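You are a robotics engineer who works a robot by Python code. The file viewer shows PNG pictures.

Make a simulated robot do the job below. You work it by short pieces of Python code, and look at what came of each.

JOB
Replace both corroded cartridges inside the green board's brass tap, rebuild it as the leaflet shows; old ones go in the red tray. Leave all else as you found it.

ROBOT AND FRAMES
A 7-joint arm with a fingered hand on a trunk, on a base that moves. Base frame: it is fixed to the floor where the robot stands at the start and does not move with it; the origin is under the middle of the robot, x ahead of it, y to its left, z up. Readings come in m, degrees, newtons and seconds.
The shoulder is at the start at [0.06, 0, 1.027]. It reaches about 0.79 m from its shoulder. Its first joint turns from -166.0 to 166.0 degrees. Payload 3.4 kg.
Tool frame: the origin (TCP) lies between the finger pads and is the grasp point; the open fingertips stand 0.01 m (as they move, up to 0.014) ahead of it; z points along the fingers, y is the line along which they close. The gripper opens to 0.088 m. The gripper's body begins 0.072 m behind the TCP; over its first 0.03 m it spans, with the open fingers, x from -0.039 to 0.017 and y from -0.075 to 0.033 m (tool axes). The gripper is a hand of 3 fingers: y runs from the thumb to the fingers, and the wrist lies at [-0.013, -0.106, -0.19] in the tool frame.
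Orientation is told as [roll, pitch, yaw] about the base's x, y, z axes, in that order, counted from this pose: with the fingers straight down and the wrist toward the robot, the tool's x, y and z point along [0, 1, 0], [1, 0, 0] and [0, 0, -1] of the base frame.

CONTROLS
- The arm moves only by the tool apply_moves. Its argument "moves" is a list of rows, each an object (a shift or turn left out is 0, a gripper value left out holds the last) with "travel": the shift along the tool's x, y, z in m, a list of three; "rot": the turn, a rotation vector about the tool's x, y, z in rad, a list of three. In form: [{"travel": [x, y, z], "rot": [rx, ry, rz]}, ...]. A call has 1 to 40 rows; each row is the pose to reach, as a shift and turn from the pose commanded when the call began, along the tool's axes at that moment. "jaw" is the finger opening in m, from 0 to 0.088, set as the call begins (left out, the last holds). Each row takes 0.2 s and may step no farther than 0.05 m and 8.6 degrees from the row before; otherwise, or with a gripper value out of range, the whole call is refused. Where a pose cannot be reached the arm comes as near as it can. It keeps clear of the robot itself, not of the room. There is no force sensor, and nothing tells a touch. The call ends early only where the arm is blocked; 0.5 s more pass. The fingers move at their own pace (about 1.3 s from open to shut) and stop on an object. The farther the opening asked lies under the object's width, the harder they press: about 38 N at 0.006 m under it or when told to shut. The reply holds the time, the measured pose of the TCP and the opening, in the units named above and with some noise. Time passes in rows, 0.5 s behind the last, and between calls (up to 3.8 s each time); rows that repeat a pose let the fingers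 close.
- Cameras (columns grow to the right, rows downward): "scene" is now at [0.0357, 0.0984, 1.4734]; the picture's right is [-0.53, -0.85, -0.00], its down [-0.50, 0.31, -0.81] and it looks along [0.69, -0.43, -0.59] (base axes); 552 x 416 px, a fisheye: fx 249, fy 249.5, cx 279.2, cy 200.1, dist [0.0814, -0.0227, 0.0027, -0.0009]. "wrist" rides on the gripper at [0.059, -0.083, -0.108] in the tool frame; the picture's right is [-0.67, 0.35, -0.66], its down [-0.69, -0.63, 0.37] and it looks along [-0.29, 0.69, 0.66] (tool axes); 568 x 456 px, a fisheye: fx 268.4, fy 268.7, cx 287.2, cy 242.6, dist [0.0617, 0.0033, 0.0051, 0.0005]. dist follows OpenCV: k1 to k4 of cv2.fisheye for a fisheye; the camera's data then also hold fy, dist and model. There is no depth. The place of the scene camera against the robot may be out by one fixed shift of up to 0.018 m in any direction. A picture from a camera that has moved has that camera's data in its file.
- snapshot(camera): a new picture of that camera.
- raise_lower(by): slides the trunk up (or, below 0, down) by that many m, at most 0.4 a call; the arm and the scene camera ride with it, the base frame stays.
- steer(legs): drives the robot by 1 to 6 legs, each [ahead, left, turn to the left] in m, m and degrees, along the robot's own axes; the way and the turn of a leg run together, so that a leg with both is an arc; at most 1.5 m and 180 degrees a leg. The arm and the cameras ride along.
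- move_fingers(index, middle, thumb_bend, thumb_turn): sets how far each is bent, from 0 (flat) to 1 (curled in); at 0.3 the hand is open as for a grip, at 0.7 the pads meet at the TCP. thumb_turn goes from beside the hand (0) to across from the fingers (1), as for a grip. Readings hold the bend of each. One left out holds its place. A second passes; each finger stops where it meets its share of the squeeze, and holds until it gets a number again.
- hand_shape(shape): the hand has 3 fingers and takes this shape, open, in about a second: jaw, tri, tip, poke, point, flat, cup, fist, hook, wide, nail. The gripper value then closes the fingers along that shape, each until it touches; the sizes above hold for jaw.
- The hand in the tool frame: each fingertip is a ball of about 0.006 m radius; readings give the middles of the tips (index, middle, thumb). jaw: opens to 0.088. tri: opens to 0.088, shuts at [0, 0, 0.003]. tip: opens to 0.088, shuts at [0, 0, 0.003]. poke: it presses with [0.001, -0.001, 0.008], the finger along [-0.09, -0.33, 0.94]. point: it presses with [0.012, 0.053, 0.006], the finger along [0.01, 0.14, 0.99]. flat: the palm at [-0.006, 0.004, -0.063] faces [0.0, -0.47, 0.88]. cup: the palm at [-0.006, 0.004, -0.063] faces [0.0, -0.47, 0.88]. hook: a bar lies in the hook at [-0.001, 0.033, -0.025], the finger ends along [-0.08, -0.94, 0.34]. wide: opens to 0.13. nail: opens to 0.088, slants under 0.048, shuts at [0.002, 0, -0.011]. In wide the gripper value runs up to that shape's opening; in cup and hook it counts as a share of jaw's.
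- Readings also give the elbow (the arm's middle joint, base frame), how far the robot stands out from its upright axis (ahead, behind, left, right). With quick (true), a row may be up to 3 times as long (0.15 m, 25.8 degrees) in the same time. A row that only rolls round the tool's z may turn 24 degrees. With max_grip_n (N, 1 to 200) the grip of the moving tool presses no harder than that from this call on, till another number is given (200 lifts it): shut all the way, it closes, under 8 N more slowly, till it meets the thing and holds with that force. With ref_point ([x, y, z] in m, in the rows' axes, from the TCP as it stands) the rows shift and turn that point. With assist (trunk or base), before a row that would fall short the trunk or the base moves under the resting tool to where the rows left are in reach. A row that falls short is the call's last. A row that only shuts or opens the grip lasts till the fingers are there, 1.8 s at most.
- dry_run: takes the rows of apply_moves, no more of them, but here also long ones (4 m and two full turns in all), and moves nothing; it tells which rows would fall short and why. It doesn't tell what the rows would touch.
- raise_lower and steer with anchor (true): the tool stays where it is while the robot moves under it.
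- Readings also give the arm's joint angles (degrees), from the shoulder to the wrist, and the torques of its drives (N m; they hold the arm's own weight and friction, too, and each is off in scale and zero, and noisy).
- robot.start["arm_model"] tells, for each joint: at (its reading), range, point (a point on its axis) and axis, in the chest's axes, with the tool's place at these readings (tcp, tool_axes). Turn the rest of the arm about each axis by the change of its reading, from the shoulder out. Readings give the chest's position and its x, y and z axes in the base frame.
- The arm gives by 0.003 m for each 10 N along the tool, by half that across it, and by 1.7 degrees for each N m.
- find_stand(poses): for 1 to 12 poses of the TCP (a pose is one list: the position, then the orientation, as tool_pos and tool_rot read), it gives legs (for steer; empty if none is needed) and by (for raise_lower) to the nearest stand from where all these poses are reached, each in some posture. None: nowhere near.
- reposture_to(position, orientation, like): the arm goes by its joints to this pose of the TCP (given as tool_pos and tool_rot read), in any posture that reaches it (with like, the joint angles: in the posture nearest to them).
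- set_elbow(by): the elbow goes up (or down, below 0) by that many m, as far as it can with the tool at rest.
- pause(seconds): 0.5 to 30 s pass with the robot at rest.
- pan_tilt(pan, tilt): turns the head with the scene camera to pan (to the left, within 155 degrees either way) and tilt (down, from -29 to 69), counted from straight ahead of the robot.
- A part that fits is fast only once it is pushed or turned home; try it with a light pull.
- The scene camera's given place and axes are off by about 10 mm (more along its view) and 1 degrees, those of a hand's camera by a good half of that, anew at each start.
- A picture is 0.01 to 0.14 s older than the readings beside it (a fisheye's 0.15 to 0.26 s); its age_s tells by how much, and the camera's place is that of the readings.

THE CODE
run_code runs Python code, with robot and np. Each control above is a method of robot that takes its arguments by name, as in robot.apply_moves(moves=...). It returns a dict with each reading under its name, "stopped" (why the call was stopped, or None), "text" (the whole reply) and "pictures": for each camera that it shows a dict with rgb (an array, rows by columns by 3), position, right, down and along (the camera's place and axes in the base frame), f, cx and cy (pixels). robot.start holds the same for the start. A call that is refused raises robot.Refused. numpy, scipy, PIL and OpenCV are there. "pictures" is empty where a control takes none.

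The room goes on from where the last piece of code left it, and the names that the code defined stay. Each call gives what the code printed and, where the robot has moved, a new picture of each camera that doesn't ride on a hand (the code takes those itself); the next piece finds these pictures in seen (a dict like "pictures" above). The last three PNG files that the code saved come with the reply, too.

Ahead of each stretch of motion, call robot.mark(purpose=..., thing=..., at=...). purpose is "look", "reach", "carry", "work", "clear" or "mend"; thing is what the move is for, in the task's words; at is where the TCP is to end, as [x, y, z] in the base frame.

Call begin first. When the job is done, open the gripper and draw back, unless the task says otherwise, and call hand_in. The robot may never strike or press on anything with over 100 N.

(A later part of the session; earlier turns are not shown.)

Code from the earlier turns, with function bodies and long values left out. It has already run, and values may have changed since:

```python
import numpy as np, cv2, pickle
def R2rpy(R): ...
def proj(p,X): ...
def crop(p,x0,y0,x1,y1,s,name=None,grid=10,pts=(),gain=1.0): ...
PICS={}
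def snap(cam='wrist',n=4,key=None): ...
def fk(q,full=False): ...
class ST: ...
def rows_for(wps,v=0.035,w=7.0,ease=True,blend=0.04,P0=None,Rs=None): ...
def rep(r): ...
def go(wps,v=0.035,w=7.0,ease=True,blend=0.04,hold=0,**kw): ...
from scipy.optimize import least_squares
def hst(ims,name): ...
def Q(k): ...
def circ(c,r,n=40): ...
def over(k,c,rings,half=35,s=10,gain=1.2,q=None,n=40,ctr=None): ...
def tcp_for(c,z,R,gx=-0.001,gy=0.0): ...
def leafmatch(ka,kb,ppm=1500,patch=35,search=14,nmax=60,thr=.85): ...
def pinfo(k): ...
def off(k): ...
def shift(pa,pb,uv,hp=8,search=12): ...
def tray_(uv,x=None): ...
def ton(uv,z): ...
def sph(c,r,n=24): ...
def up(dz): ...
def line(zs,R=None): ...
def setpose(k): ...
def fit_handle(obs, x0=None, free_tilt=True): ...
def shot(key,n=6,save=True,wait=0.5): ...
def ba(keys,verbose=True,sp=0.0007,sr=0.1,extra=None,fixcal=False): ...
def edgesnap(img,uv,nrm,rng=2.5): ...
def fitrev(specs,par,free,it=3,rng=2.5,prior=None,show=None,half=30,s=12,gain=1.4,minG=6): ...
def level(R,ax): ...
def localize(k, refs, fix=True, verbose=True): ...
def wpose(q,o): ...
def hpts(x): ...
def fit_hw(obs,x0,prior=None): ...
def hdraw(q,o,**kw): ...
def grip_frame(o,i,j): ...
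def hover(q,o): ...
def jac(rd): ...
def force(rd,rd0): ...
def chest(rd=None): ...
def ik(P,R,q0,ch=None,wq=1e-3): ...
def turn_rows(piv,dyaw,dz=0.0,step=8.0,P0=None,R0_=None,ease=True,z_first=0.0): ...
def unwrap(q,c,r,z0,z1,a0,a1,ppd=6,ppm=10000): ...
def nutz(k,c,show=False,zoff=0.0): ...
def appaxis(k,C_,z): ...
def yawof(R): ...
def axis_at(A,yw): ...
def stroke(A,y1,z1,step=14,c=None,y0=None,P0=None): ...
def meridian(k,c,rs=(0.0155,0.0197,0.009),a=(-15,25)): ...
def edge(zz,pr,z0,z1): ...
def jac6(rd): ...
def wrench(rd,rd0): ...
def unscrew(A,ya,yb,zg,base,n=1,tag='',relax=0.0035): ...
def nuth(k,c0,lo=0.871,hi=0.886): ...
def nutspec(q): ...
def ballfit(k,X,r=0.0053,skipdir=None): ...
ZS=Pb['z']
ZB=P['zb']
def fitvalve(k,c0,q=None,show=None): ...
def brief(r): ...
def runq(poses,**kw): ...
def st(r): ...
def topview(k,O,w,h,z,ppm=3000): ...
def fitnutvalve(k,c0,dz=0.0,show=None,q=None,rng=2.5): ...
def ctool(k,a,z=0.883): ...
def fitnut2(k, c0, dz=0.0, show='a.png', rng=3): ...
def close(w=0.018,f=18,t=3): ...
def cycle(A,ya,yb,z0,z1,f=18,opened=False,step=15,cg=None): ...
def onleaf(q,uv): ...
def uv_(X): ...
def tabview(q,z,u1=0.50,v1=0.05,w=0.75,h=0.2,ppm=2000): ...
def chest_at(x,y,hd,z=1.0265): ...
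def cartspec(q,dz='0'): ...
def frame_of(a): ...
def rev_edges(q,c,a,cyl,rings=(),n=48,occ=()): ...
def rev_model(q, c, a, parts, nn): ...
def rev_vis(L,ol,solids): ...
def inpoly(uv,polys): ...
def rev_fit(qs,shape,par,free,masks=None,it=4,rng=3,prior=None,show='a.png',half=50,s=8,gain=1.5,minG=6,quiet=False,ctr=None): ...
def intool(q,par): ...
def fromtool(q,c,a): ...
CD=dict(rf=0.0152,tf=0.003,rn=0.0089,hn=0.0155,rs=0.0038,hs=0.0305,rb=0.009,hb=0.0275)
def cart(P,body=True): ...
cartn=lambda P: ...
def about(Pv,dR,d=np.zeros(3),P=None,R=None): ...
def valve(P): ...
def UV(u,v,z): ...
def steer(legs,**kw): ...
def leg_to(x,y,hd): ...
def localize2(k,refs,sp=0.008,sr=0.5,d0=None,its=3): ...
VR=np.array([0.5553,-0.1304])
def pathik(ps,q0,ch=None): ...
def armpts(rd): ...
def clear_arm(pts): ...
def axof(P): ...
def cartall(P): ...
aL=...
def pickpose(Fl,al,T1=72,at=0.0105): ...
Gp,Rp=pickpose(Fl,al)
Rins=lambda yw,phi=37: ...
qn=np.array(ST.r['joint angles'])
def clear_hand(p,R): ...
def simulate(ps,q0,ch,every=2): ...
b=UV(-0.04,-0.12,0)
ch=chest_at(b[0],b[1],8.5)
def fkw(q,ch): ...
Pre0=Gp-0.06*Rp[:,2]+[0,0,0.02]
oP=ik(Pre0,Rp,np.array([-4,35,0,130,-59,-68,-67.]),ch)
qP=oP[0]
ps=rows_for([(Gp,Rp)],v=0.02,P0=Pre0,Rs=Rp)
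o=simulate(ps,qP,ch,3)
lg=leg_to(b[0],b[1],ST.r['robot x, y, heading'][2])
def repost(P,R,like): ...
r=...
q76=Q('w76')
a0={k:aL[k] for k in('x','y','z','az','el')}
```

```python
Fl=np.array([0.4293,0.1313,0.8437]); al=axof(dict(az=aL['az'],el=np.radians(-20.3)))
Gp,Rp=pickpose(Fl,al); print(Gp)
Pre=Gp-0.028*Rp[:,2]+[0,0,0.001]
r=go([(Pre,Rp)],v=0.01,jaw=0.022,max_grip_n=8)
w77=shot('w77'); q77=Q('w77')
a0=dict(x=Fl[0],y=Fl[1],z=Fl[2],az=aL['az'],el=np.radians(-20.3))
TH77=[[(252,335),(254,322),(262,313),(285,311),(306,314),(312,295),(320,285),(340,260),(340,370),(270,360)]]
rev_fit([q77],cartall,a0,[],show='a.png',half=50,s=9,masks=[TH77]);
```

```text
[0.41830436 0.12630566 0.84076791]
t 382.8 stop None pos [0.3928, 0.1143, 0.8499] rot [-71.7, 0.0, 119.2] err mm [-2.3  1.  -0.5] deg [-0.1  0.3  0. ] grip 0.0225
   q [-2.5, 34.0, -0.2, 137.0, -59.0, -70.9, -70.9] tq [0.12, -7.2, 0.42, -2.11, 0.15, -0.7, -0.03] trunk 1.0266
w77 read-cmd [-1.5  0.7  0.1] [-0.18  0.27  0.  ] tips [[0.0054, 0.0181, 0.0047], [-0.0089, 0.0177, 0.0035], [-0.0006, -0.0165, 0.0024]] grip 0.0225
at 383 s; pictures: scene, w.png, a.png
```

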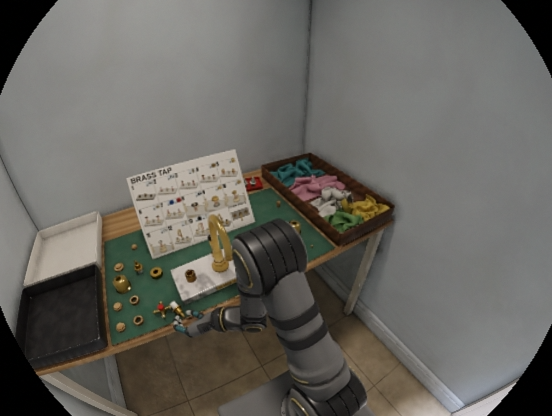

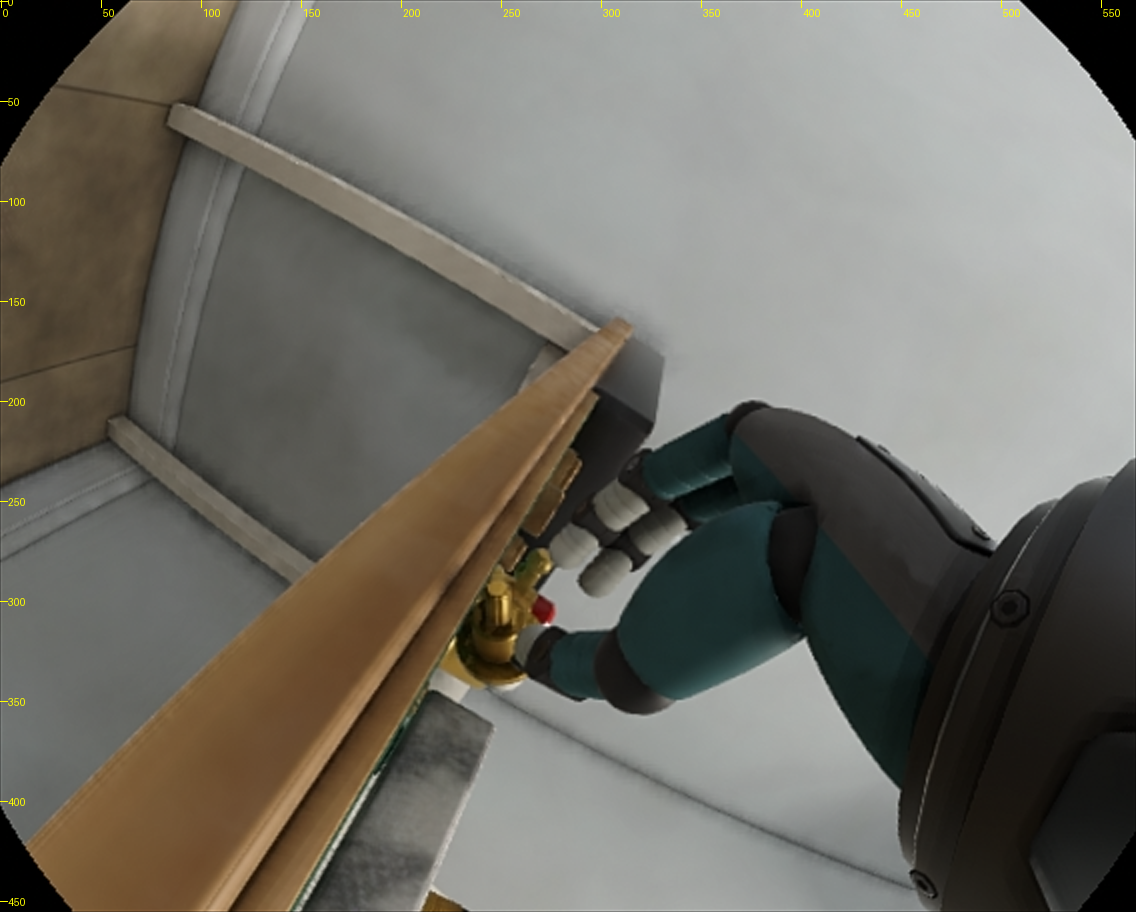

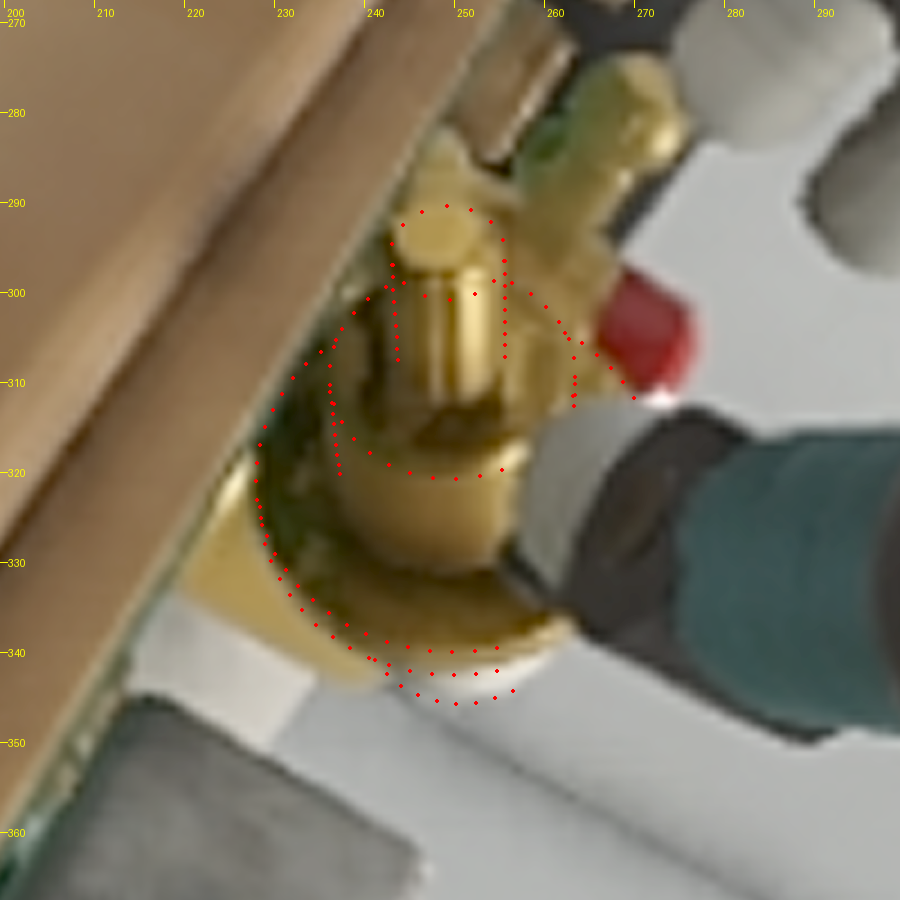

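```python
Gc=Gp-np.array([-0.0013,0.0007,0.0])+Rp@np.array([0,0.0003,0.0003])
r=go([(Gc,Rp)],v=0.007)
w78=shot('w78'); q78=Q('w78')
rev_fit([q78],cartall,a0,[],show='a.png',half=50,s=9,masks=[TH77]); print(intool(q78,a0))
s78=snap('scene',6,'s78'); crop(s78,145,285,215,345,13,'b.png',grid=10,gain=1.3)
```

```text
t 385.6 stop None pos [0.4194, 0.1255, 0.8402] rot [-71.7, 0.0, 119.2] err mm [-0.3 -0.5 -0.5] deg [-0.1  0.3  0. ] grip 0.0224
   q [-3.3, 38.3, 0.6, 130.2, -58.4, -69.0, -68.9] tq [0.1, -7.93, 0.52, -2.41, 0.09, -0.63, 0.04] trunk 1.0266
w78 read-cmd [ 0.1 -0.8 -0.1] [-0.15  0.24 -0.01] tips [[0.0054, 0.0181, 0.0047], [-0.0089, 0.0177, 0.0035], [-0.0006, -0.0165, 0.0024]] grip 0.0224
(array([-0.00653117,  0.00067448,  0.00974745]), array([ 6.23607984e-01, -1.43561904e-04, -7.81737208e-01]))
at 386 s; pictures: scene, w.png, a.png, b.png
```

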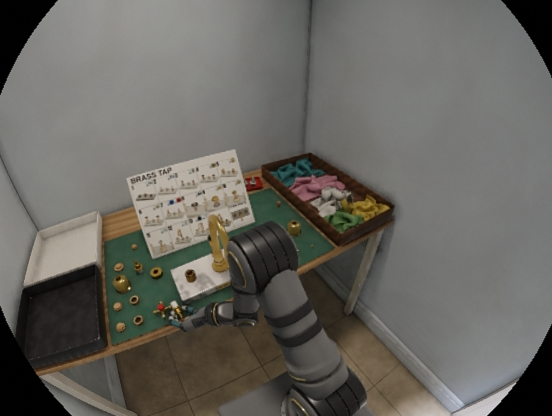

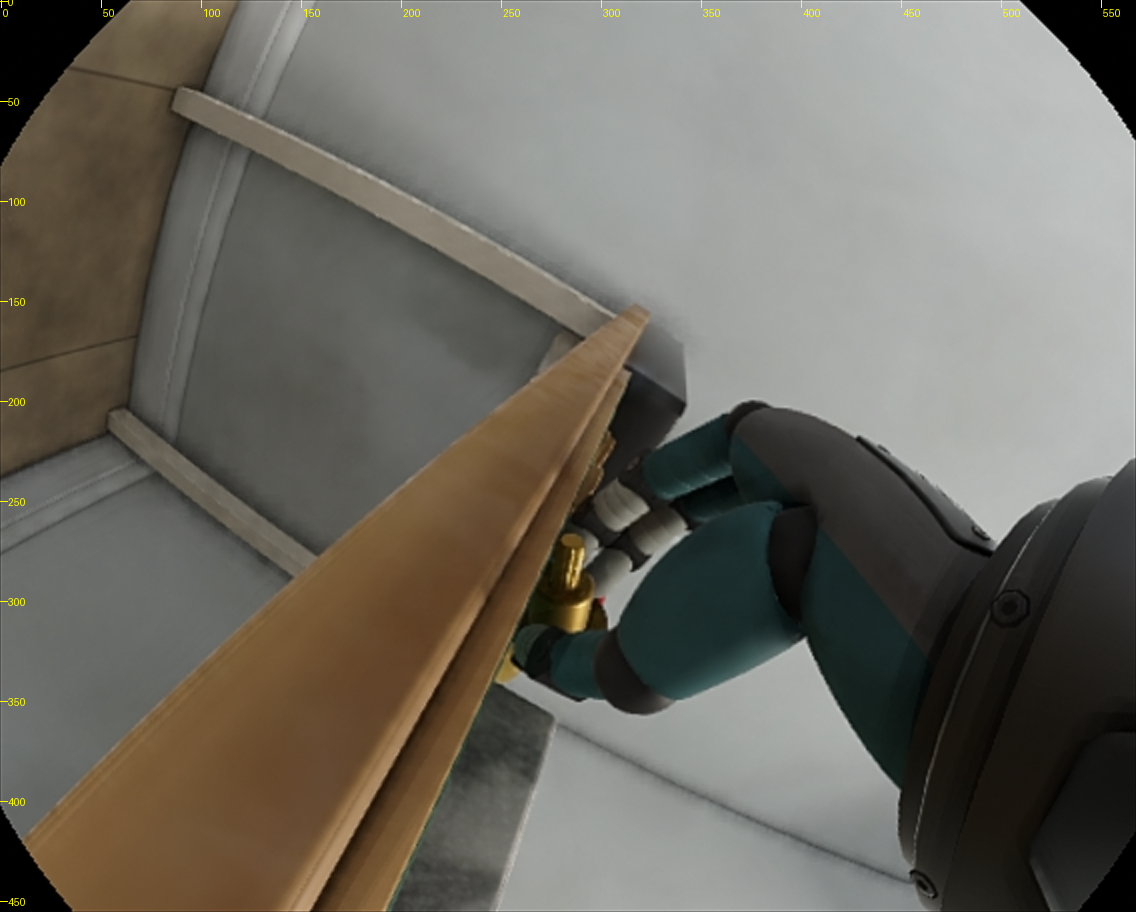

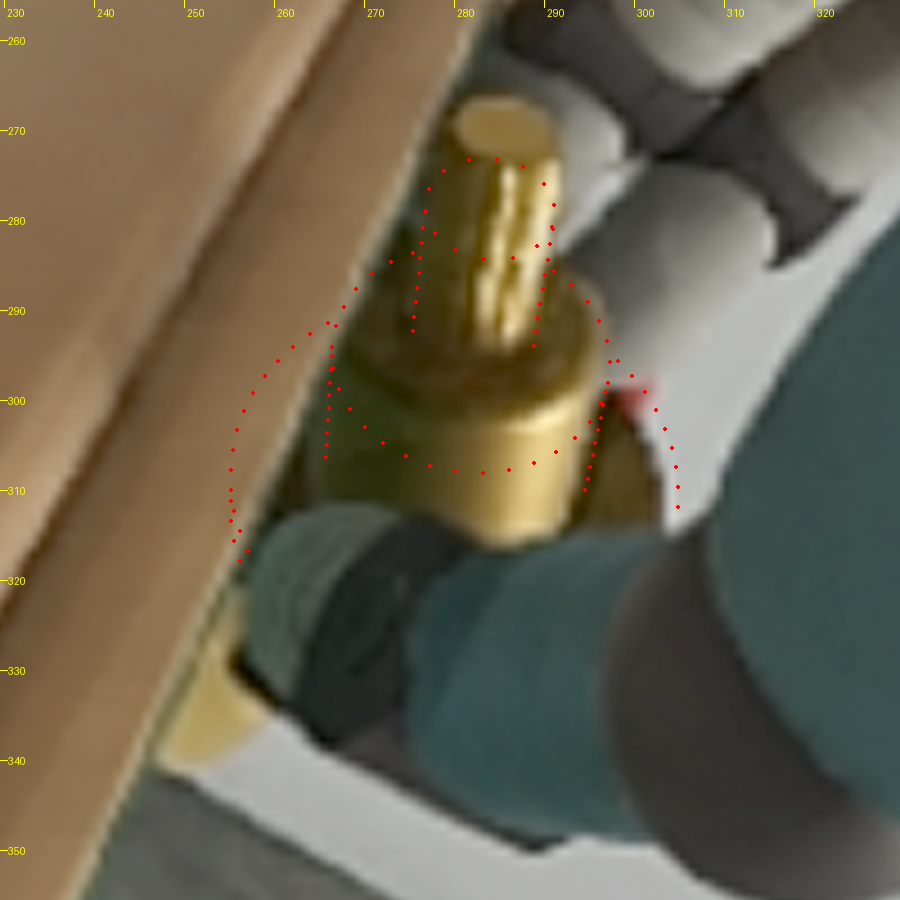

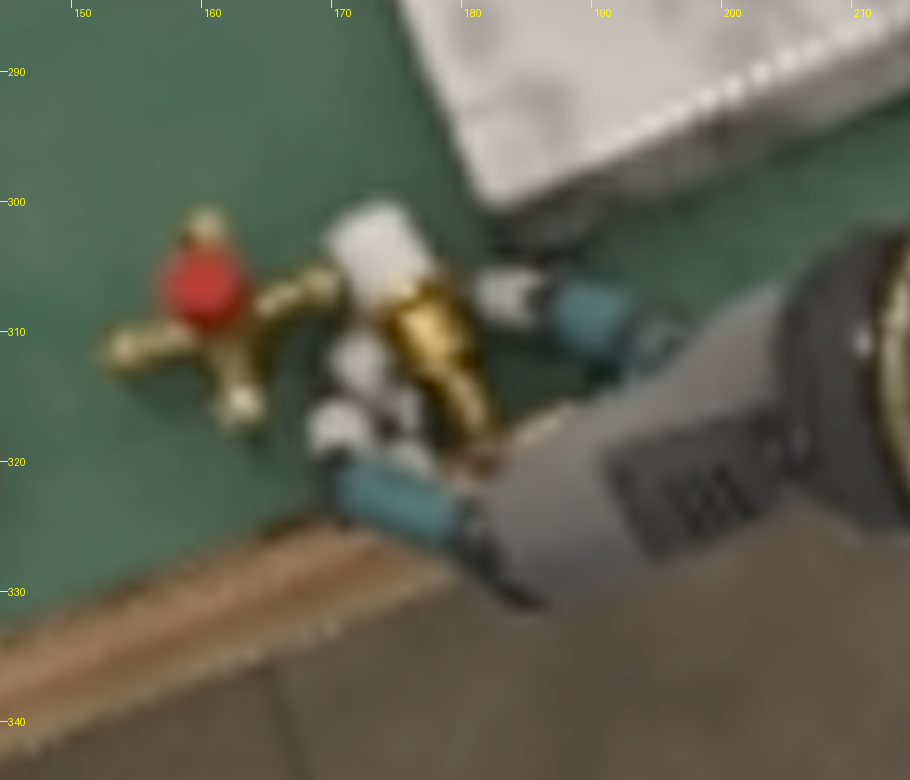

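```python
MK78=[TH77[0],[(283,250),(270,285),(255,318),(240,350),(200,350),(200,250)]]
def cartneck(P):
    g=type('g',(),{**CD,**{k:v for k,v in P.items() if k in CD}})
    parts=[('c',g.rf,0),('c',g.rn-0.0003,g.hn-0.0003),('s',g.rn,0,g.hn),('s',g.rs,g.hn,g.hs),('c',g.rs-0.0005,g.hs)]
    return parts,[(g.rf,-g.tf,0),(g.rn,-0.001,g.hn),(g.rs,0,g.hs),(g.rb,-g.hb,0)]
for dx,daz in ((0.003,0),(0.0,-0.12),(0.0015,-0.06)):
    a1={**a0}; a1['x']-=dx*0.86; a1['y']+=dx*0.5; a1['az']+=daz
    a78=rev_fit([q78],cartneck,a1,['x','y','z','az','el'],show='a.png',rng=3,it=5,half=45,s=10,masks=[MK78],prior={'el':(np.radians(-20.3),0.01),'x':(a0['x'],0.002),'y':(a0['y'],0.002)})
    c_,a_=intool(q78,a78); print(np.round(c_*1e3,1),np.round(a_,3),np.degrees(a78['az']))
    for nm,t in zip(('idx','mid','th'),w78['rd']['fingertips']):
        d=np.array(t)-c_; s_=d@a_; p_=d-s_*a_; print('   ',nm,'a',round(s_*1e3,1),'b',round(p_@np.cross([0,1,0],a_)*1e3,1),'y',round(p_[1]*1e3,1))
```

```text
{'x': '0.4266+-0.32', 'y': '0.1253+-0.66', 'z': '0.8414+-0.16', 'az': '-2.8044+-8.15', 'el': '-0.3449+-4.55'} n 75 cost 1.65
[-2.7 -3.3  5.5] [ 0.612  0.161 -0.774] -160.6782805730866
    idx a 9.0 b -5.8 y 19.9
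    mid a 1.1 b 6.0 y 20.8
    th a 1.5 b 0.3 y -13.5
{'x': '0.4264+-0.34', 'y': '0.1247+-0.69', 'z': '0.8413+-0.17', 'az': '-2.8050+-7.96', 'el': '-0.3445+-4.71'} n 74 cost 1.7
[-2.4 -3.7  5. ] [ 0.612  0.162 -0.775] -160.71422958444992
    idx a 8.6 b -5.9 y 20.4
    mid a 0.7 b 5.9 y 21.3
    th a 1.1 b 0.2 y -13.0
{'x': '0.4266+-0.32', 'y': '0.1253+-0.66', 'z': '0.8414+-0.16', 'az': '-2.8042+-8.13', 'el': '-0.3449+-4.57'} n 75 cost 1.65
[-2.7 -3.3  5.5] [ 0.612  0.161 -0.774] -160.6708002854693
    idx a 9.0 b -5.8 y 19.9
    mid a 1.1 b 6.0 y 20.8
    th a 1.5 b 0.3 y -13.5
at 386 s; pictures: a.png
```

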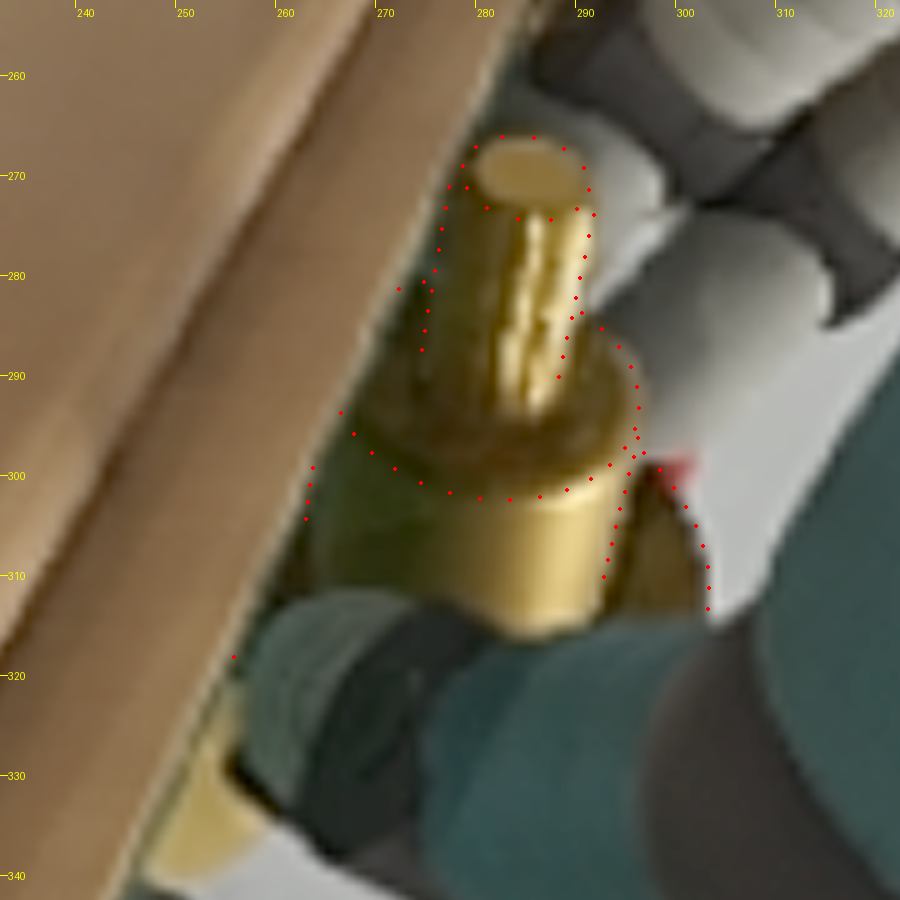

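```python
SC=np.array([0.4448,0.1085,0.8566]); ims=[]
for k in ('w76','w77','w78'):
    q=Q(k); u=proj(q,SC); ub=proj(q,SC+[0,0,ZB-ZS]); print(k,u)
    ims.append(crop(q,round(u[0])-42,round(u[1])-38,round(u[0])+14,round(u[1])+14,9,pts=[(*u,(255,0,0)),(*ub,(255,0,0))],gain=1.5))
hst(ims,'a.png')
crop(q78,225,240,335,360,8,'b.png',grid=10,gain=2.6,pts=[(*proj(q78,q78['tP']+q78['tR']@np.array(t)),(255,0,0)) for t in w78['rd']['fingertips']])
```

```text
w76 [201.23055492 346.97053881]
w77 [248.25235984 364.47451584]
w78 [280.14572811 358.35814527]
at 386 s; pictures: a.png, b.png
```

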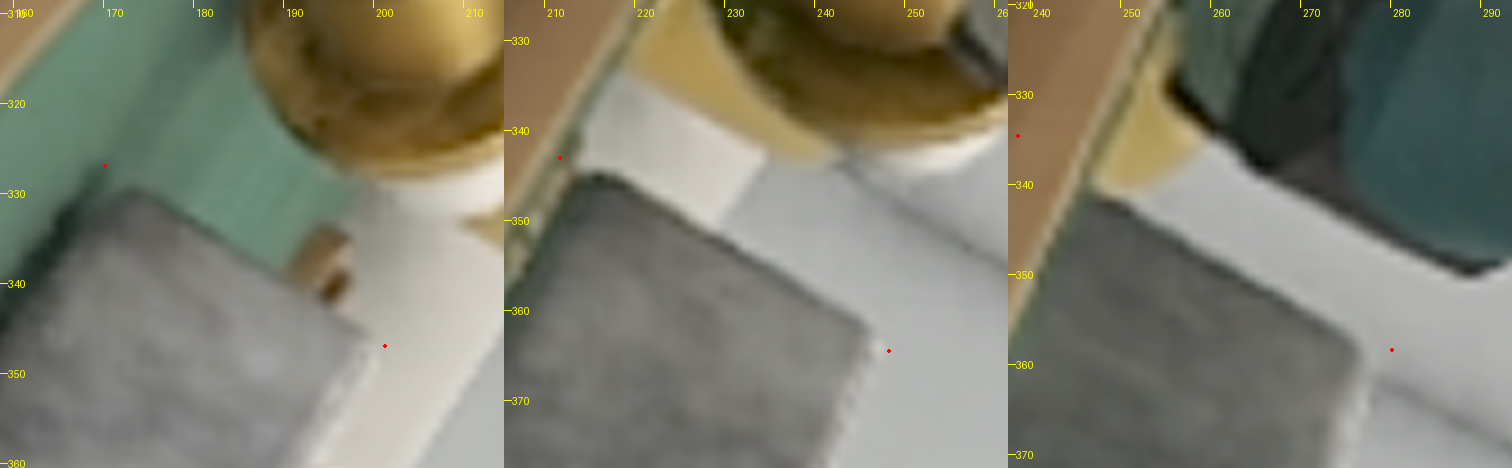

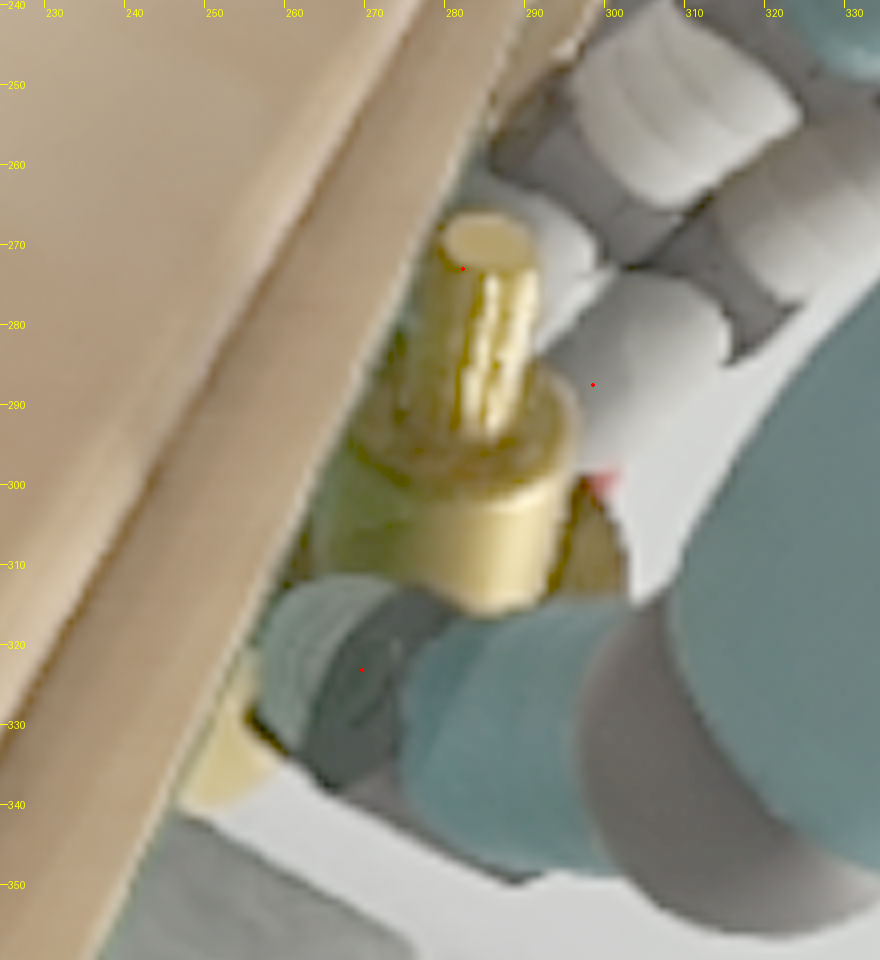

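```python
def fingers(**kw):
    r=robot.move_fingers(**kw); ST.r=r; print('t',r['time_s'],r['stopped'],'grip',r['grip_width'],r['bend'],np.round(np.array(r['fingertips'])*1e3,1).tolist()); return r
r=fingers(index=0.675,middle=0.68,thumb_bend=0.65)
w79=shot('w79',save=False); q79=Q('w79'); print(ST.r['bend'])
crop(q79,225,240,335,360,8,'b.png',grid=10,gain=2.2,pts=[(*proj(q79,q79['tP']+q79['tR']@np.array(t)),(255,0,0)) for t in w79['rd']['fingertips']])
s79=snap('scene',6,'s79'); crop(s79,145,285,215,345,13,'a.png',grid=10,gain=1.3)
```

```text
t 387.5 None grip 0.0113 [0.62, 0.63, 0.67, 1.0] [[6.2, 13.3, 4.7], [-10.1, 13.0, 3.4], [-1.2, -12.0, 3.0]]
w79 read-cmd [-0.2 -0.6  0.3] [-0.04  0.22 -0.  ] tips [[0.0068, 0.0117, 0.0053], [-0.0095, 0.012, 0.0036], [-0.0014, -0.0157, 0.0016]] grip 0.0127
[0.63, 0.64, 0.62, 1.0]
at 388 s; pictures: scene, b.png, a.png
```

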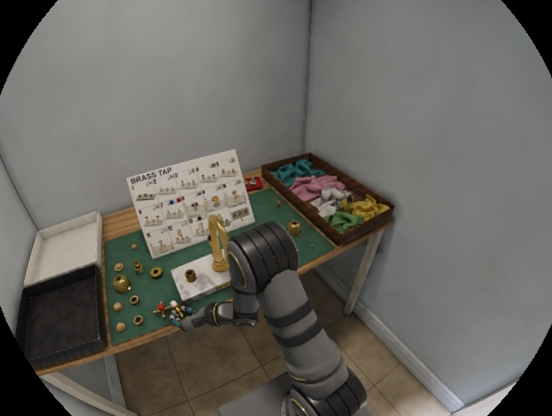

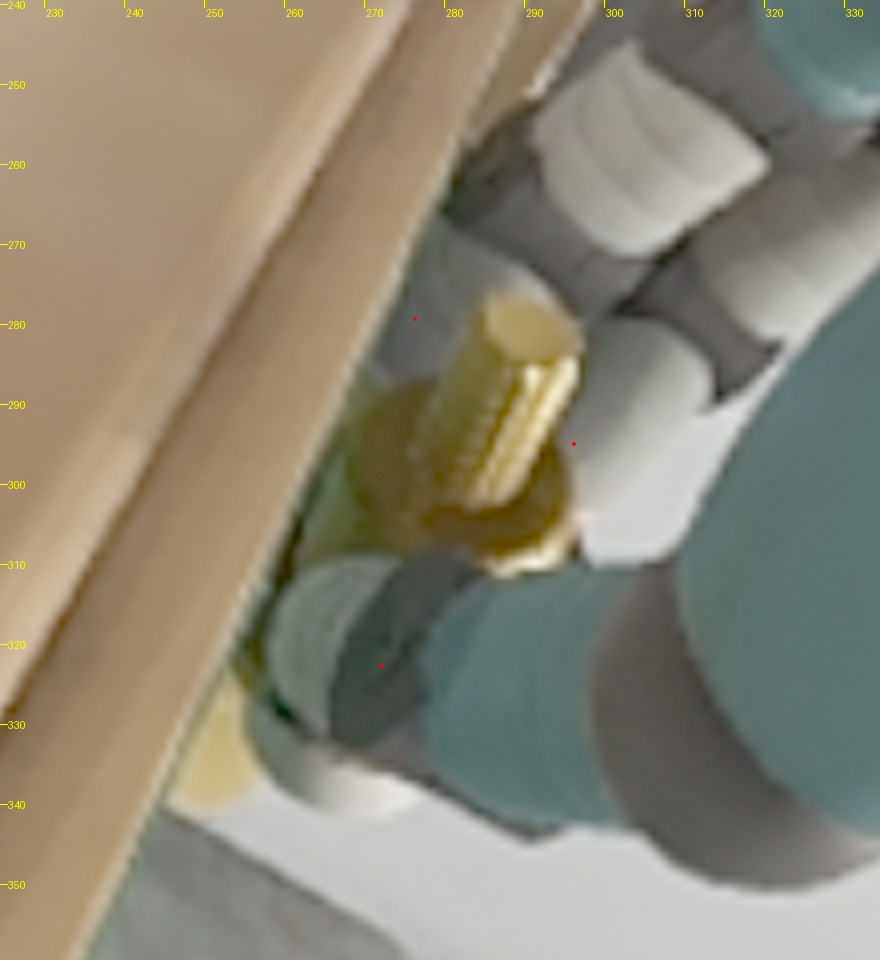

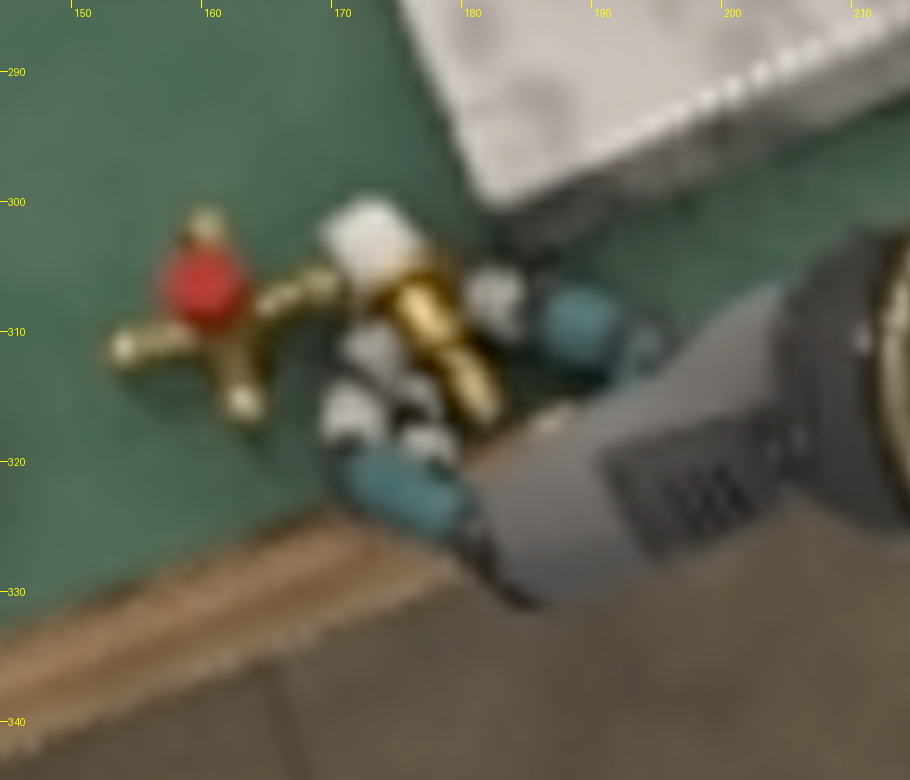

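```python
w80=shot('w80',save=False,wait=0.8); q80=Q('w80'); print(ST.r['bend'])
TH80=[(256,330),(256,318),(263,308),(285,308),(306,309),(312,295),(320,285),(340,260),(340,370),(290,348),(262,334)]
MK80=[TH80,MK78[1]]
def cartn2(P):
    g=type('g',(),{**CD,**{k:v for k,v in P.items() if k in CD}})
    parts=[('c',g.rf,0),('c',g.rf,-g.tf,-90,90),('c',g.rn-0.0003,g.hn-0.0003),('s',g.rn,0,g.hn),('s',g.rs,g.hn,g.hs),('c',g.rs-0.0005,g.hs),('s',g.rb,-g.hb,-g.tf),('c',g.rb-0.0003,-g.hb,-90,90)]
    return parts,[(g.rf,-g.tf,0),(g.rn,-0.001,g.hn),(g.rs,0,g.hs),(g.rb,-g.hb,0)]
def fit_pts(q,obs,x0,prior_y=None):
    # obs: list of (a, uv) on the axis
    def f(x):
        c=x[:3]; a=axof(dict(az=x[3],el=x[4])); out=[proj(q,c+s*a)-np.array(uv) for s,uv in obs]
        if prior_y is not None: out.append([((q['tR'].T@(c+0.009*a-q['tP']))[1]-prior_y)/0.001])
        out.append([(x[3]-x0[3])/0.1]); return np.concatenate(out)
    s=least_squares(f,x0,x_scale=[1e-3]*3+[.05]*2); return dict(zip(('x','y','z','az','el'),s.x))
a1=fit_pts(q80,[(0.0296,(290.5,280.5)),(0.0147,(282,298.5)),(-0.0238,(267.5,330))],[*Fl,-2.63,-0.1],-0.002)
a80=rev_fit([q80],cartn2,a1,['x','y','z','az','el'],show='a.png',rng=3,it=5,half=48,s=9,masks=[MK80],gain=2.2,prior={'y':(a1['y'],0.001)})
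def relfing(q,a,rd):
    c_,a_=intool(q,a); print('c',np.round(c_*1e3,1),'axis',np.round(a_,3),'phi',round(np.degrees(np.arccos(-a_[2])),1))
    for nm,t in zip(('idx','mid','th'),rd['fingertips']):
        d=np.array(t)-c_; s_=d@a_; p_=d-s_*a_; print('   ',nm,'a',round(s_*1e3,1),'b',round(p_@np.cross([0,1,0],a_)*1e3,1),'y',round(p_[1]*1e3,1),'r',round(np.linalg.norm(p_)*1e3,1))
    return c_,a_
relfing(q80,a80,w80['rd']); print(np.degrees([a80['az'],a80['el']]))
```

```text
w80 read-cmd [-0.2 -0.9  0.4] [-0.07  0.14 -0.07] tips [[0.0068, 0.0117, 0.0053], [-0.0098, 0.0119, 0.0058], [-0.0008, -0.0127, 0.0036]] grip 0.0113
[0.62, 0.63, 0.68, 1.0]
{'x': '0.4297+-0.52', 'y': '0.1257+-0.80', 'z': '0.8410+-0.14', 'az': '-2.7075+-7.54', 'el': '-0.1089+-4.49'} n 75 cost 2.24
c [-2.9 -4.4  8.8] axis [ 0.412  0.073 -0.908] phi 24.8
    idx a 8.3 b -7.3 y 15.5 r 17.2
    mid a 1.1 b 7.5 y 16.3 r 18.0
    th a 5.0 b 0.3 y -8.6 r 8.7
[-155.13068011   -6.23857264]
at 389 s; pictures: scene, a.png
```

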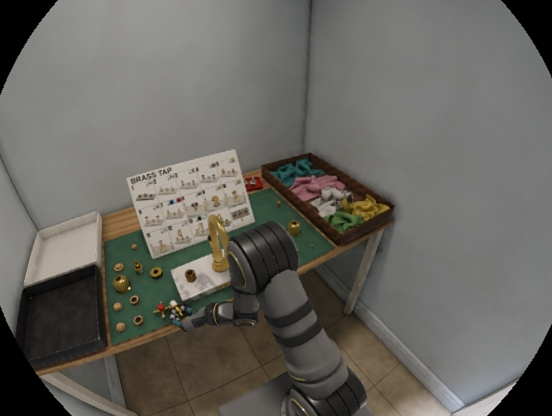

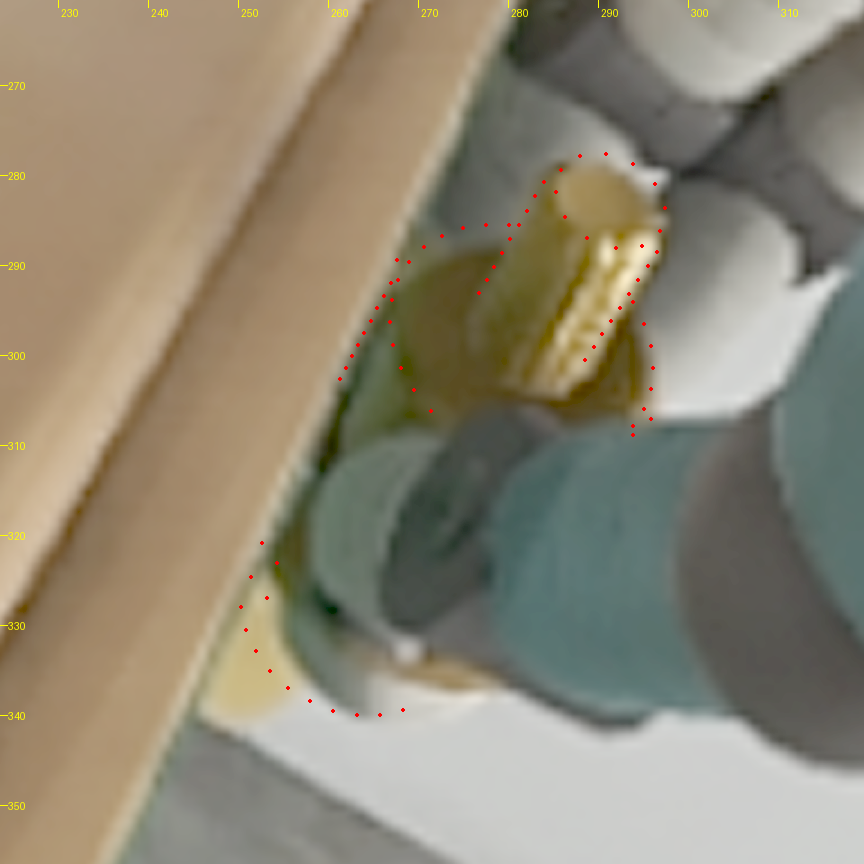

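```python
ims=[]
for i in range(4):
    r=robot.pause(seconds=0.5); ST.r=r; print(r['time_s'],r['grip_width'],r['bend'],np.round(np.array(r['fingertips'])*1e3,1).tolist())
    p=snap('wrist',2,'tmp'); ims.append(crop(p,240,255,325,355,4.5,None,grid=20,gain=2.0))
hst(ims,'a.png')
```

```text
389.3 0.0114 [0.62, 0.63, 0.68, 1.0] [[6.8, 11.7, 5.3], [-9.8, 11.9, 5.8], [-0.6, -12.6, 3.9]]
389.8 0.0114 [0.62, 0.63, 0.68, 1.0] [[6.8, 11.7, 5.3], [-9.8, 11.9, 5.8], [-0.6, -12.6, 3.9]]
390.4 0.0114 [0.62, 0.63, 0.68, 1.0] [[6.8, 11.7, 5.3], [-9.8, 11.9, 5.8], [-0.6, -12.6, 3.9]]
391.0 0.0114 [0.62, 0.63, 0.68, 1.0] [[6.8, 11.7, 5.3], [-9.8, 11.9, 5.8], [-0.6, -12.6, 3.9]]
at 391 s; pictures: scene, a.png
```

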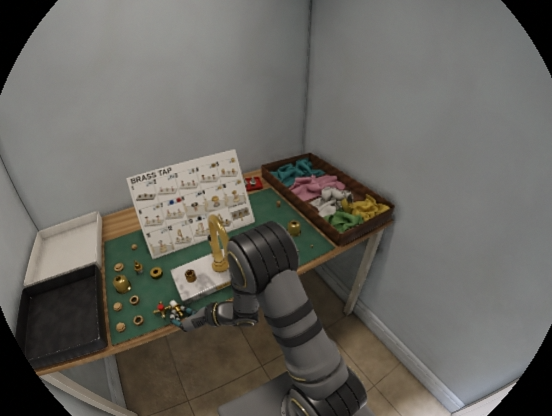

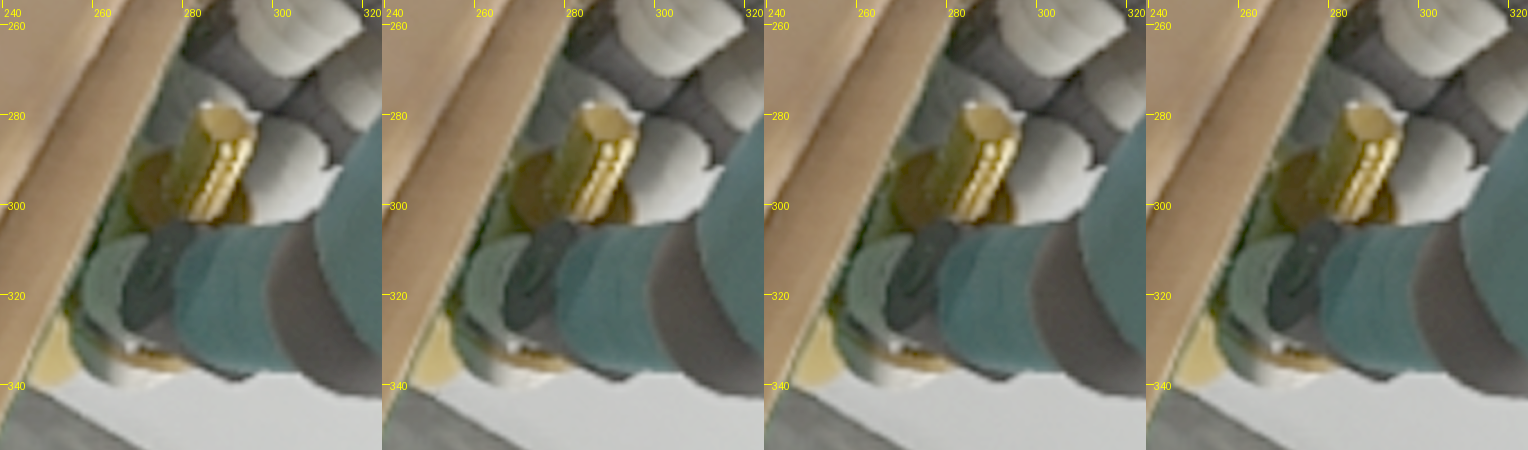

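```python
r=go([(ST.P+[0,0,0.02],ST.R),(ST.P+[0.004,0.008,0.045],ST.R)],v=0.006,blend=0.02); print(r['bend'],r['fingertips'])
w81=shot('w81'); q81=Q('w81'); print(ST.r['bend'])
crop(q81,225,245,335,360,8,'a.png',grid=10,gain=1.6)
```

```text
t 393.4 stop None pos [0.4227, 0.1327, 0.8856] rot [-71.9, -0.1, 119.2] err mm [-1.  -1.3 -0.1] deg [0.  0.1 0. ] grip 0.006
   q [-4.0, 28.6, 1.2, 132.3, -59.9, -64.6, -62.1] tq [0.04, -8.13, 0.54, -2.47, 0.17, -0.58, 0.03] trunk 1.0266
[0.67, 0.66, 0.65, 1.0] [[0.0057, 0.0081, 0.0045], [-0.0096, 0.0093, 0.0043], [0.0005, -0.0119, 0.0028]]
w81 read-cmd [-0.6 -1.1  0.2] [-0.02  0.19 -0.02] tips [[0.0057, 0.0081, 0.0045], [-0.0096, 0.0093, 0.0043], [0.0005, -0.0119, 0.0028]] grip 0.006
[0.67, 0.66, 0.65, 1.0]
at 394 s; pictures: scene, w.png, a.png
```

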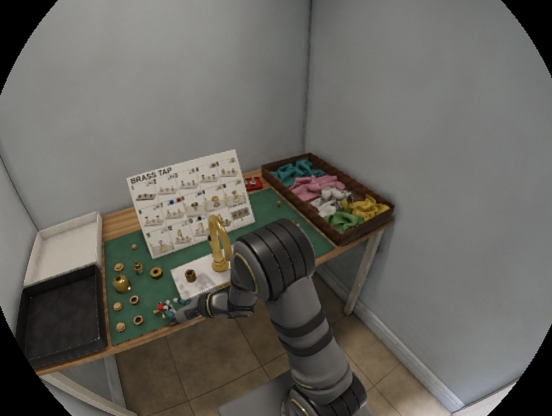

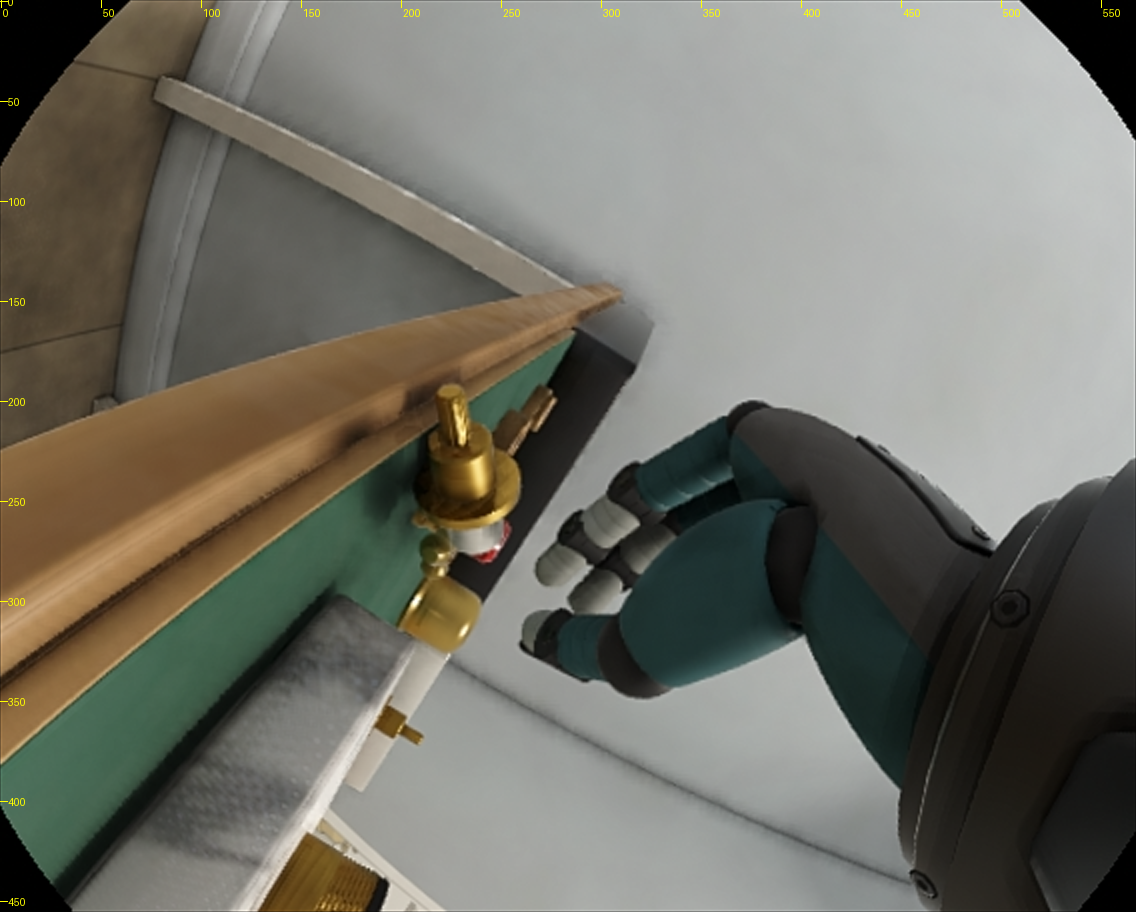

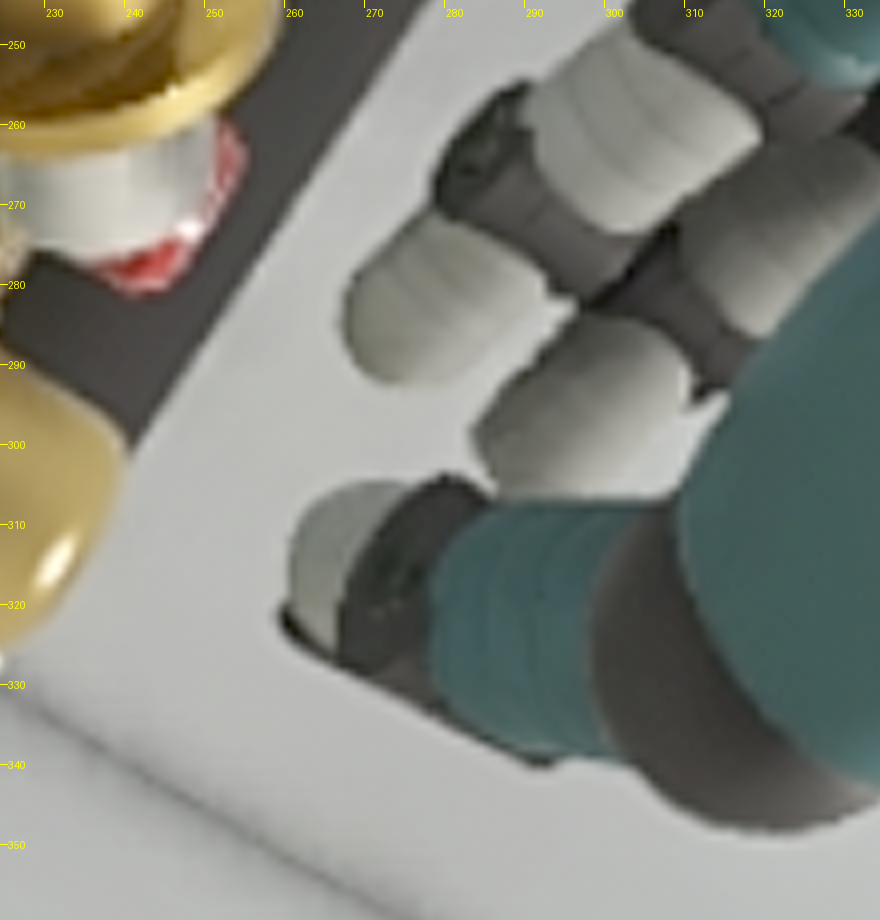

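```python
w82=shot('w82',wait=0,save=False); PICS['w82']['pose']=PICS['w81']['pose']; q82=Q('w82')
s82=snap('scene',6,'s82'); crop(s82,145,285,215,345,13,'b.png',grid=10,gain=1.3)
def f(x):
    c=x[:3]; a=axof(dict(az=x[3],el=x[4]))
    return np.concatenate([proj(q82,c+s*a)-np.array(uv) for s,uv in ((0.0296,(226,196)),(0.0147,(229.5,220)),(0,(234,241)),(-0.0238,(239,266.5)))]+[[(np.linalg.norm(proj(q82,c+0.0152*np.array([0,0,1]))-proj(q82,c-0.0152*np.array([0,0,1])))-53)*0.3]])
s=least_squares(f,[0.42,0.12,0.844,-2.6,-0.3],x_scale=[1e-3]*3+[.05]*2); a1=dict(zip(('x','y','z','az','el'),s.x)); print(a1,s.fun.round(1))
a82=rev_fit([q82],cartn2,a1,['x','y','z','az','el'],show='a.png',rng=3,it=5,half=52,s=9,gain=1.6)
F2=np.array([a82['x'],a82['y'],a82['z']]); a2=axof(a82); print(np.degrees([a82['az'],a82['el']]),uv_(F2),uv_(F2+0.0147*a2),uv_(F2+0.0296*a2),uv_(F2-0.0238*a2))
print(np.abs(PICS['w82']['rgb'][180:290,195:270].astype(float)-PICS['w81']['rgb'][180:290,195:270]).mean())
```

```text
w82 read-cmd [-0.6 -1.1  0.2] [-0.02  0.19 -0.02] tips [[0.0057, 0.0081, 0.0045], [-0.0096, 0.0093, 0.0043], [0.0005, -0.0119, 0.0028]] grip 0.006
{'x': np.float64(0.40836985632959366), 'y': np.float64(0.13288873303006704), 'z': np.float64(0.8450426627056647), 'az': np.float64(-2.5520596112375578), 'el': np.float64(-0.4123987664509756)} [-0.2  0.5  0.5 -0.  -0.3 -1.   0.   0.5  0.6]
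{'x': '0.4093+-0.12', 'y': '0.1355+-0.25', 'z': '0.8439+-0.04', 'az': '-2.5654+-4.63', 'el': '-0.4237+-3.46'} n 169 cost 1.34
[-146.98907076  -24.2760416 ] [0.425 0.075 0.844] [0.412 0.069 0.838] [0.4   0.064 0.832] [0.444 0.084 0.854]
1.6125656565656565
at 394 s; pictures: b.png, a.png
```

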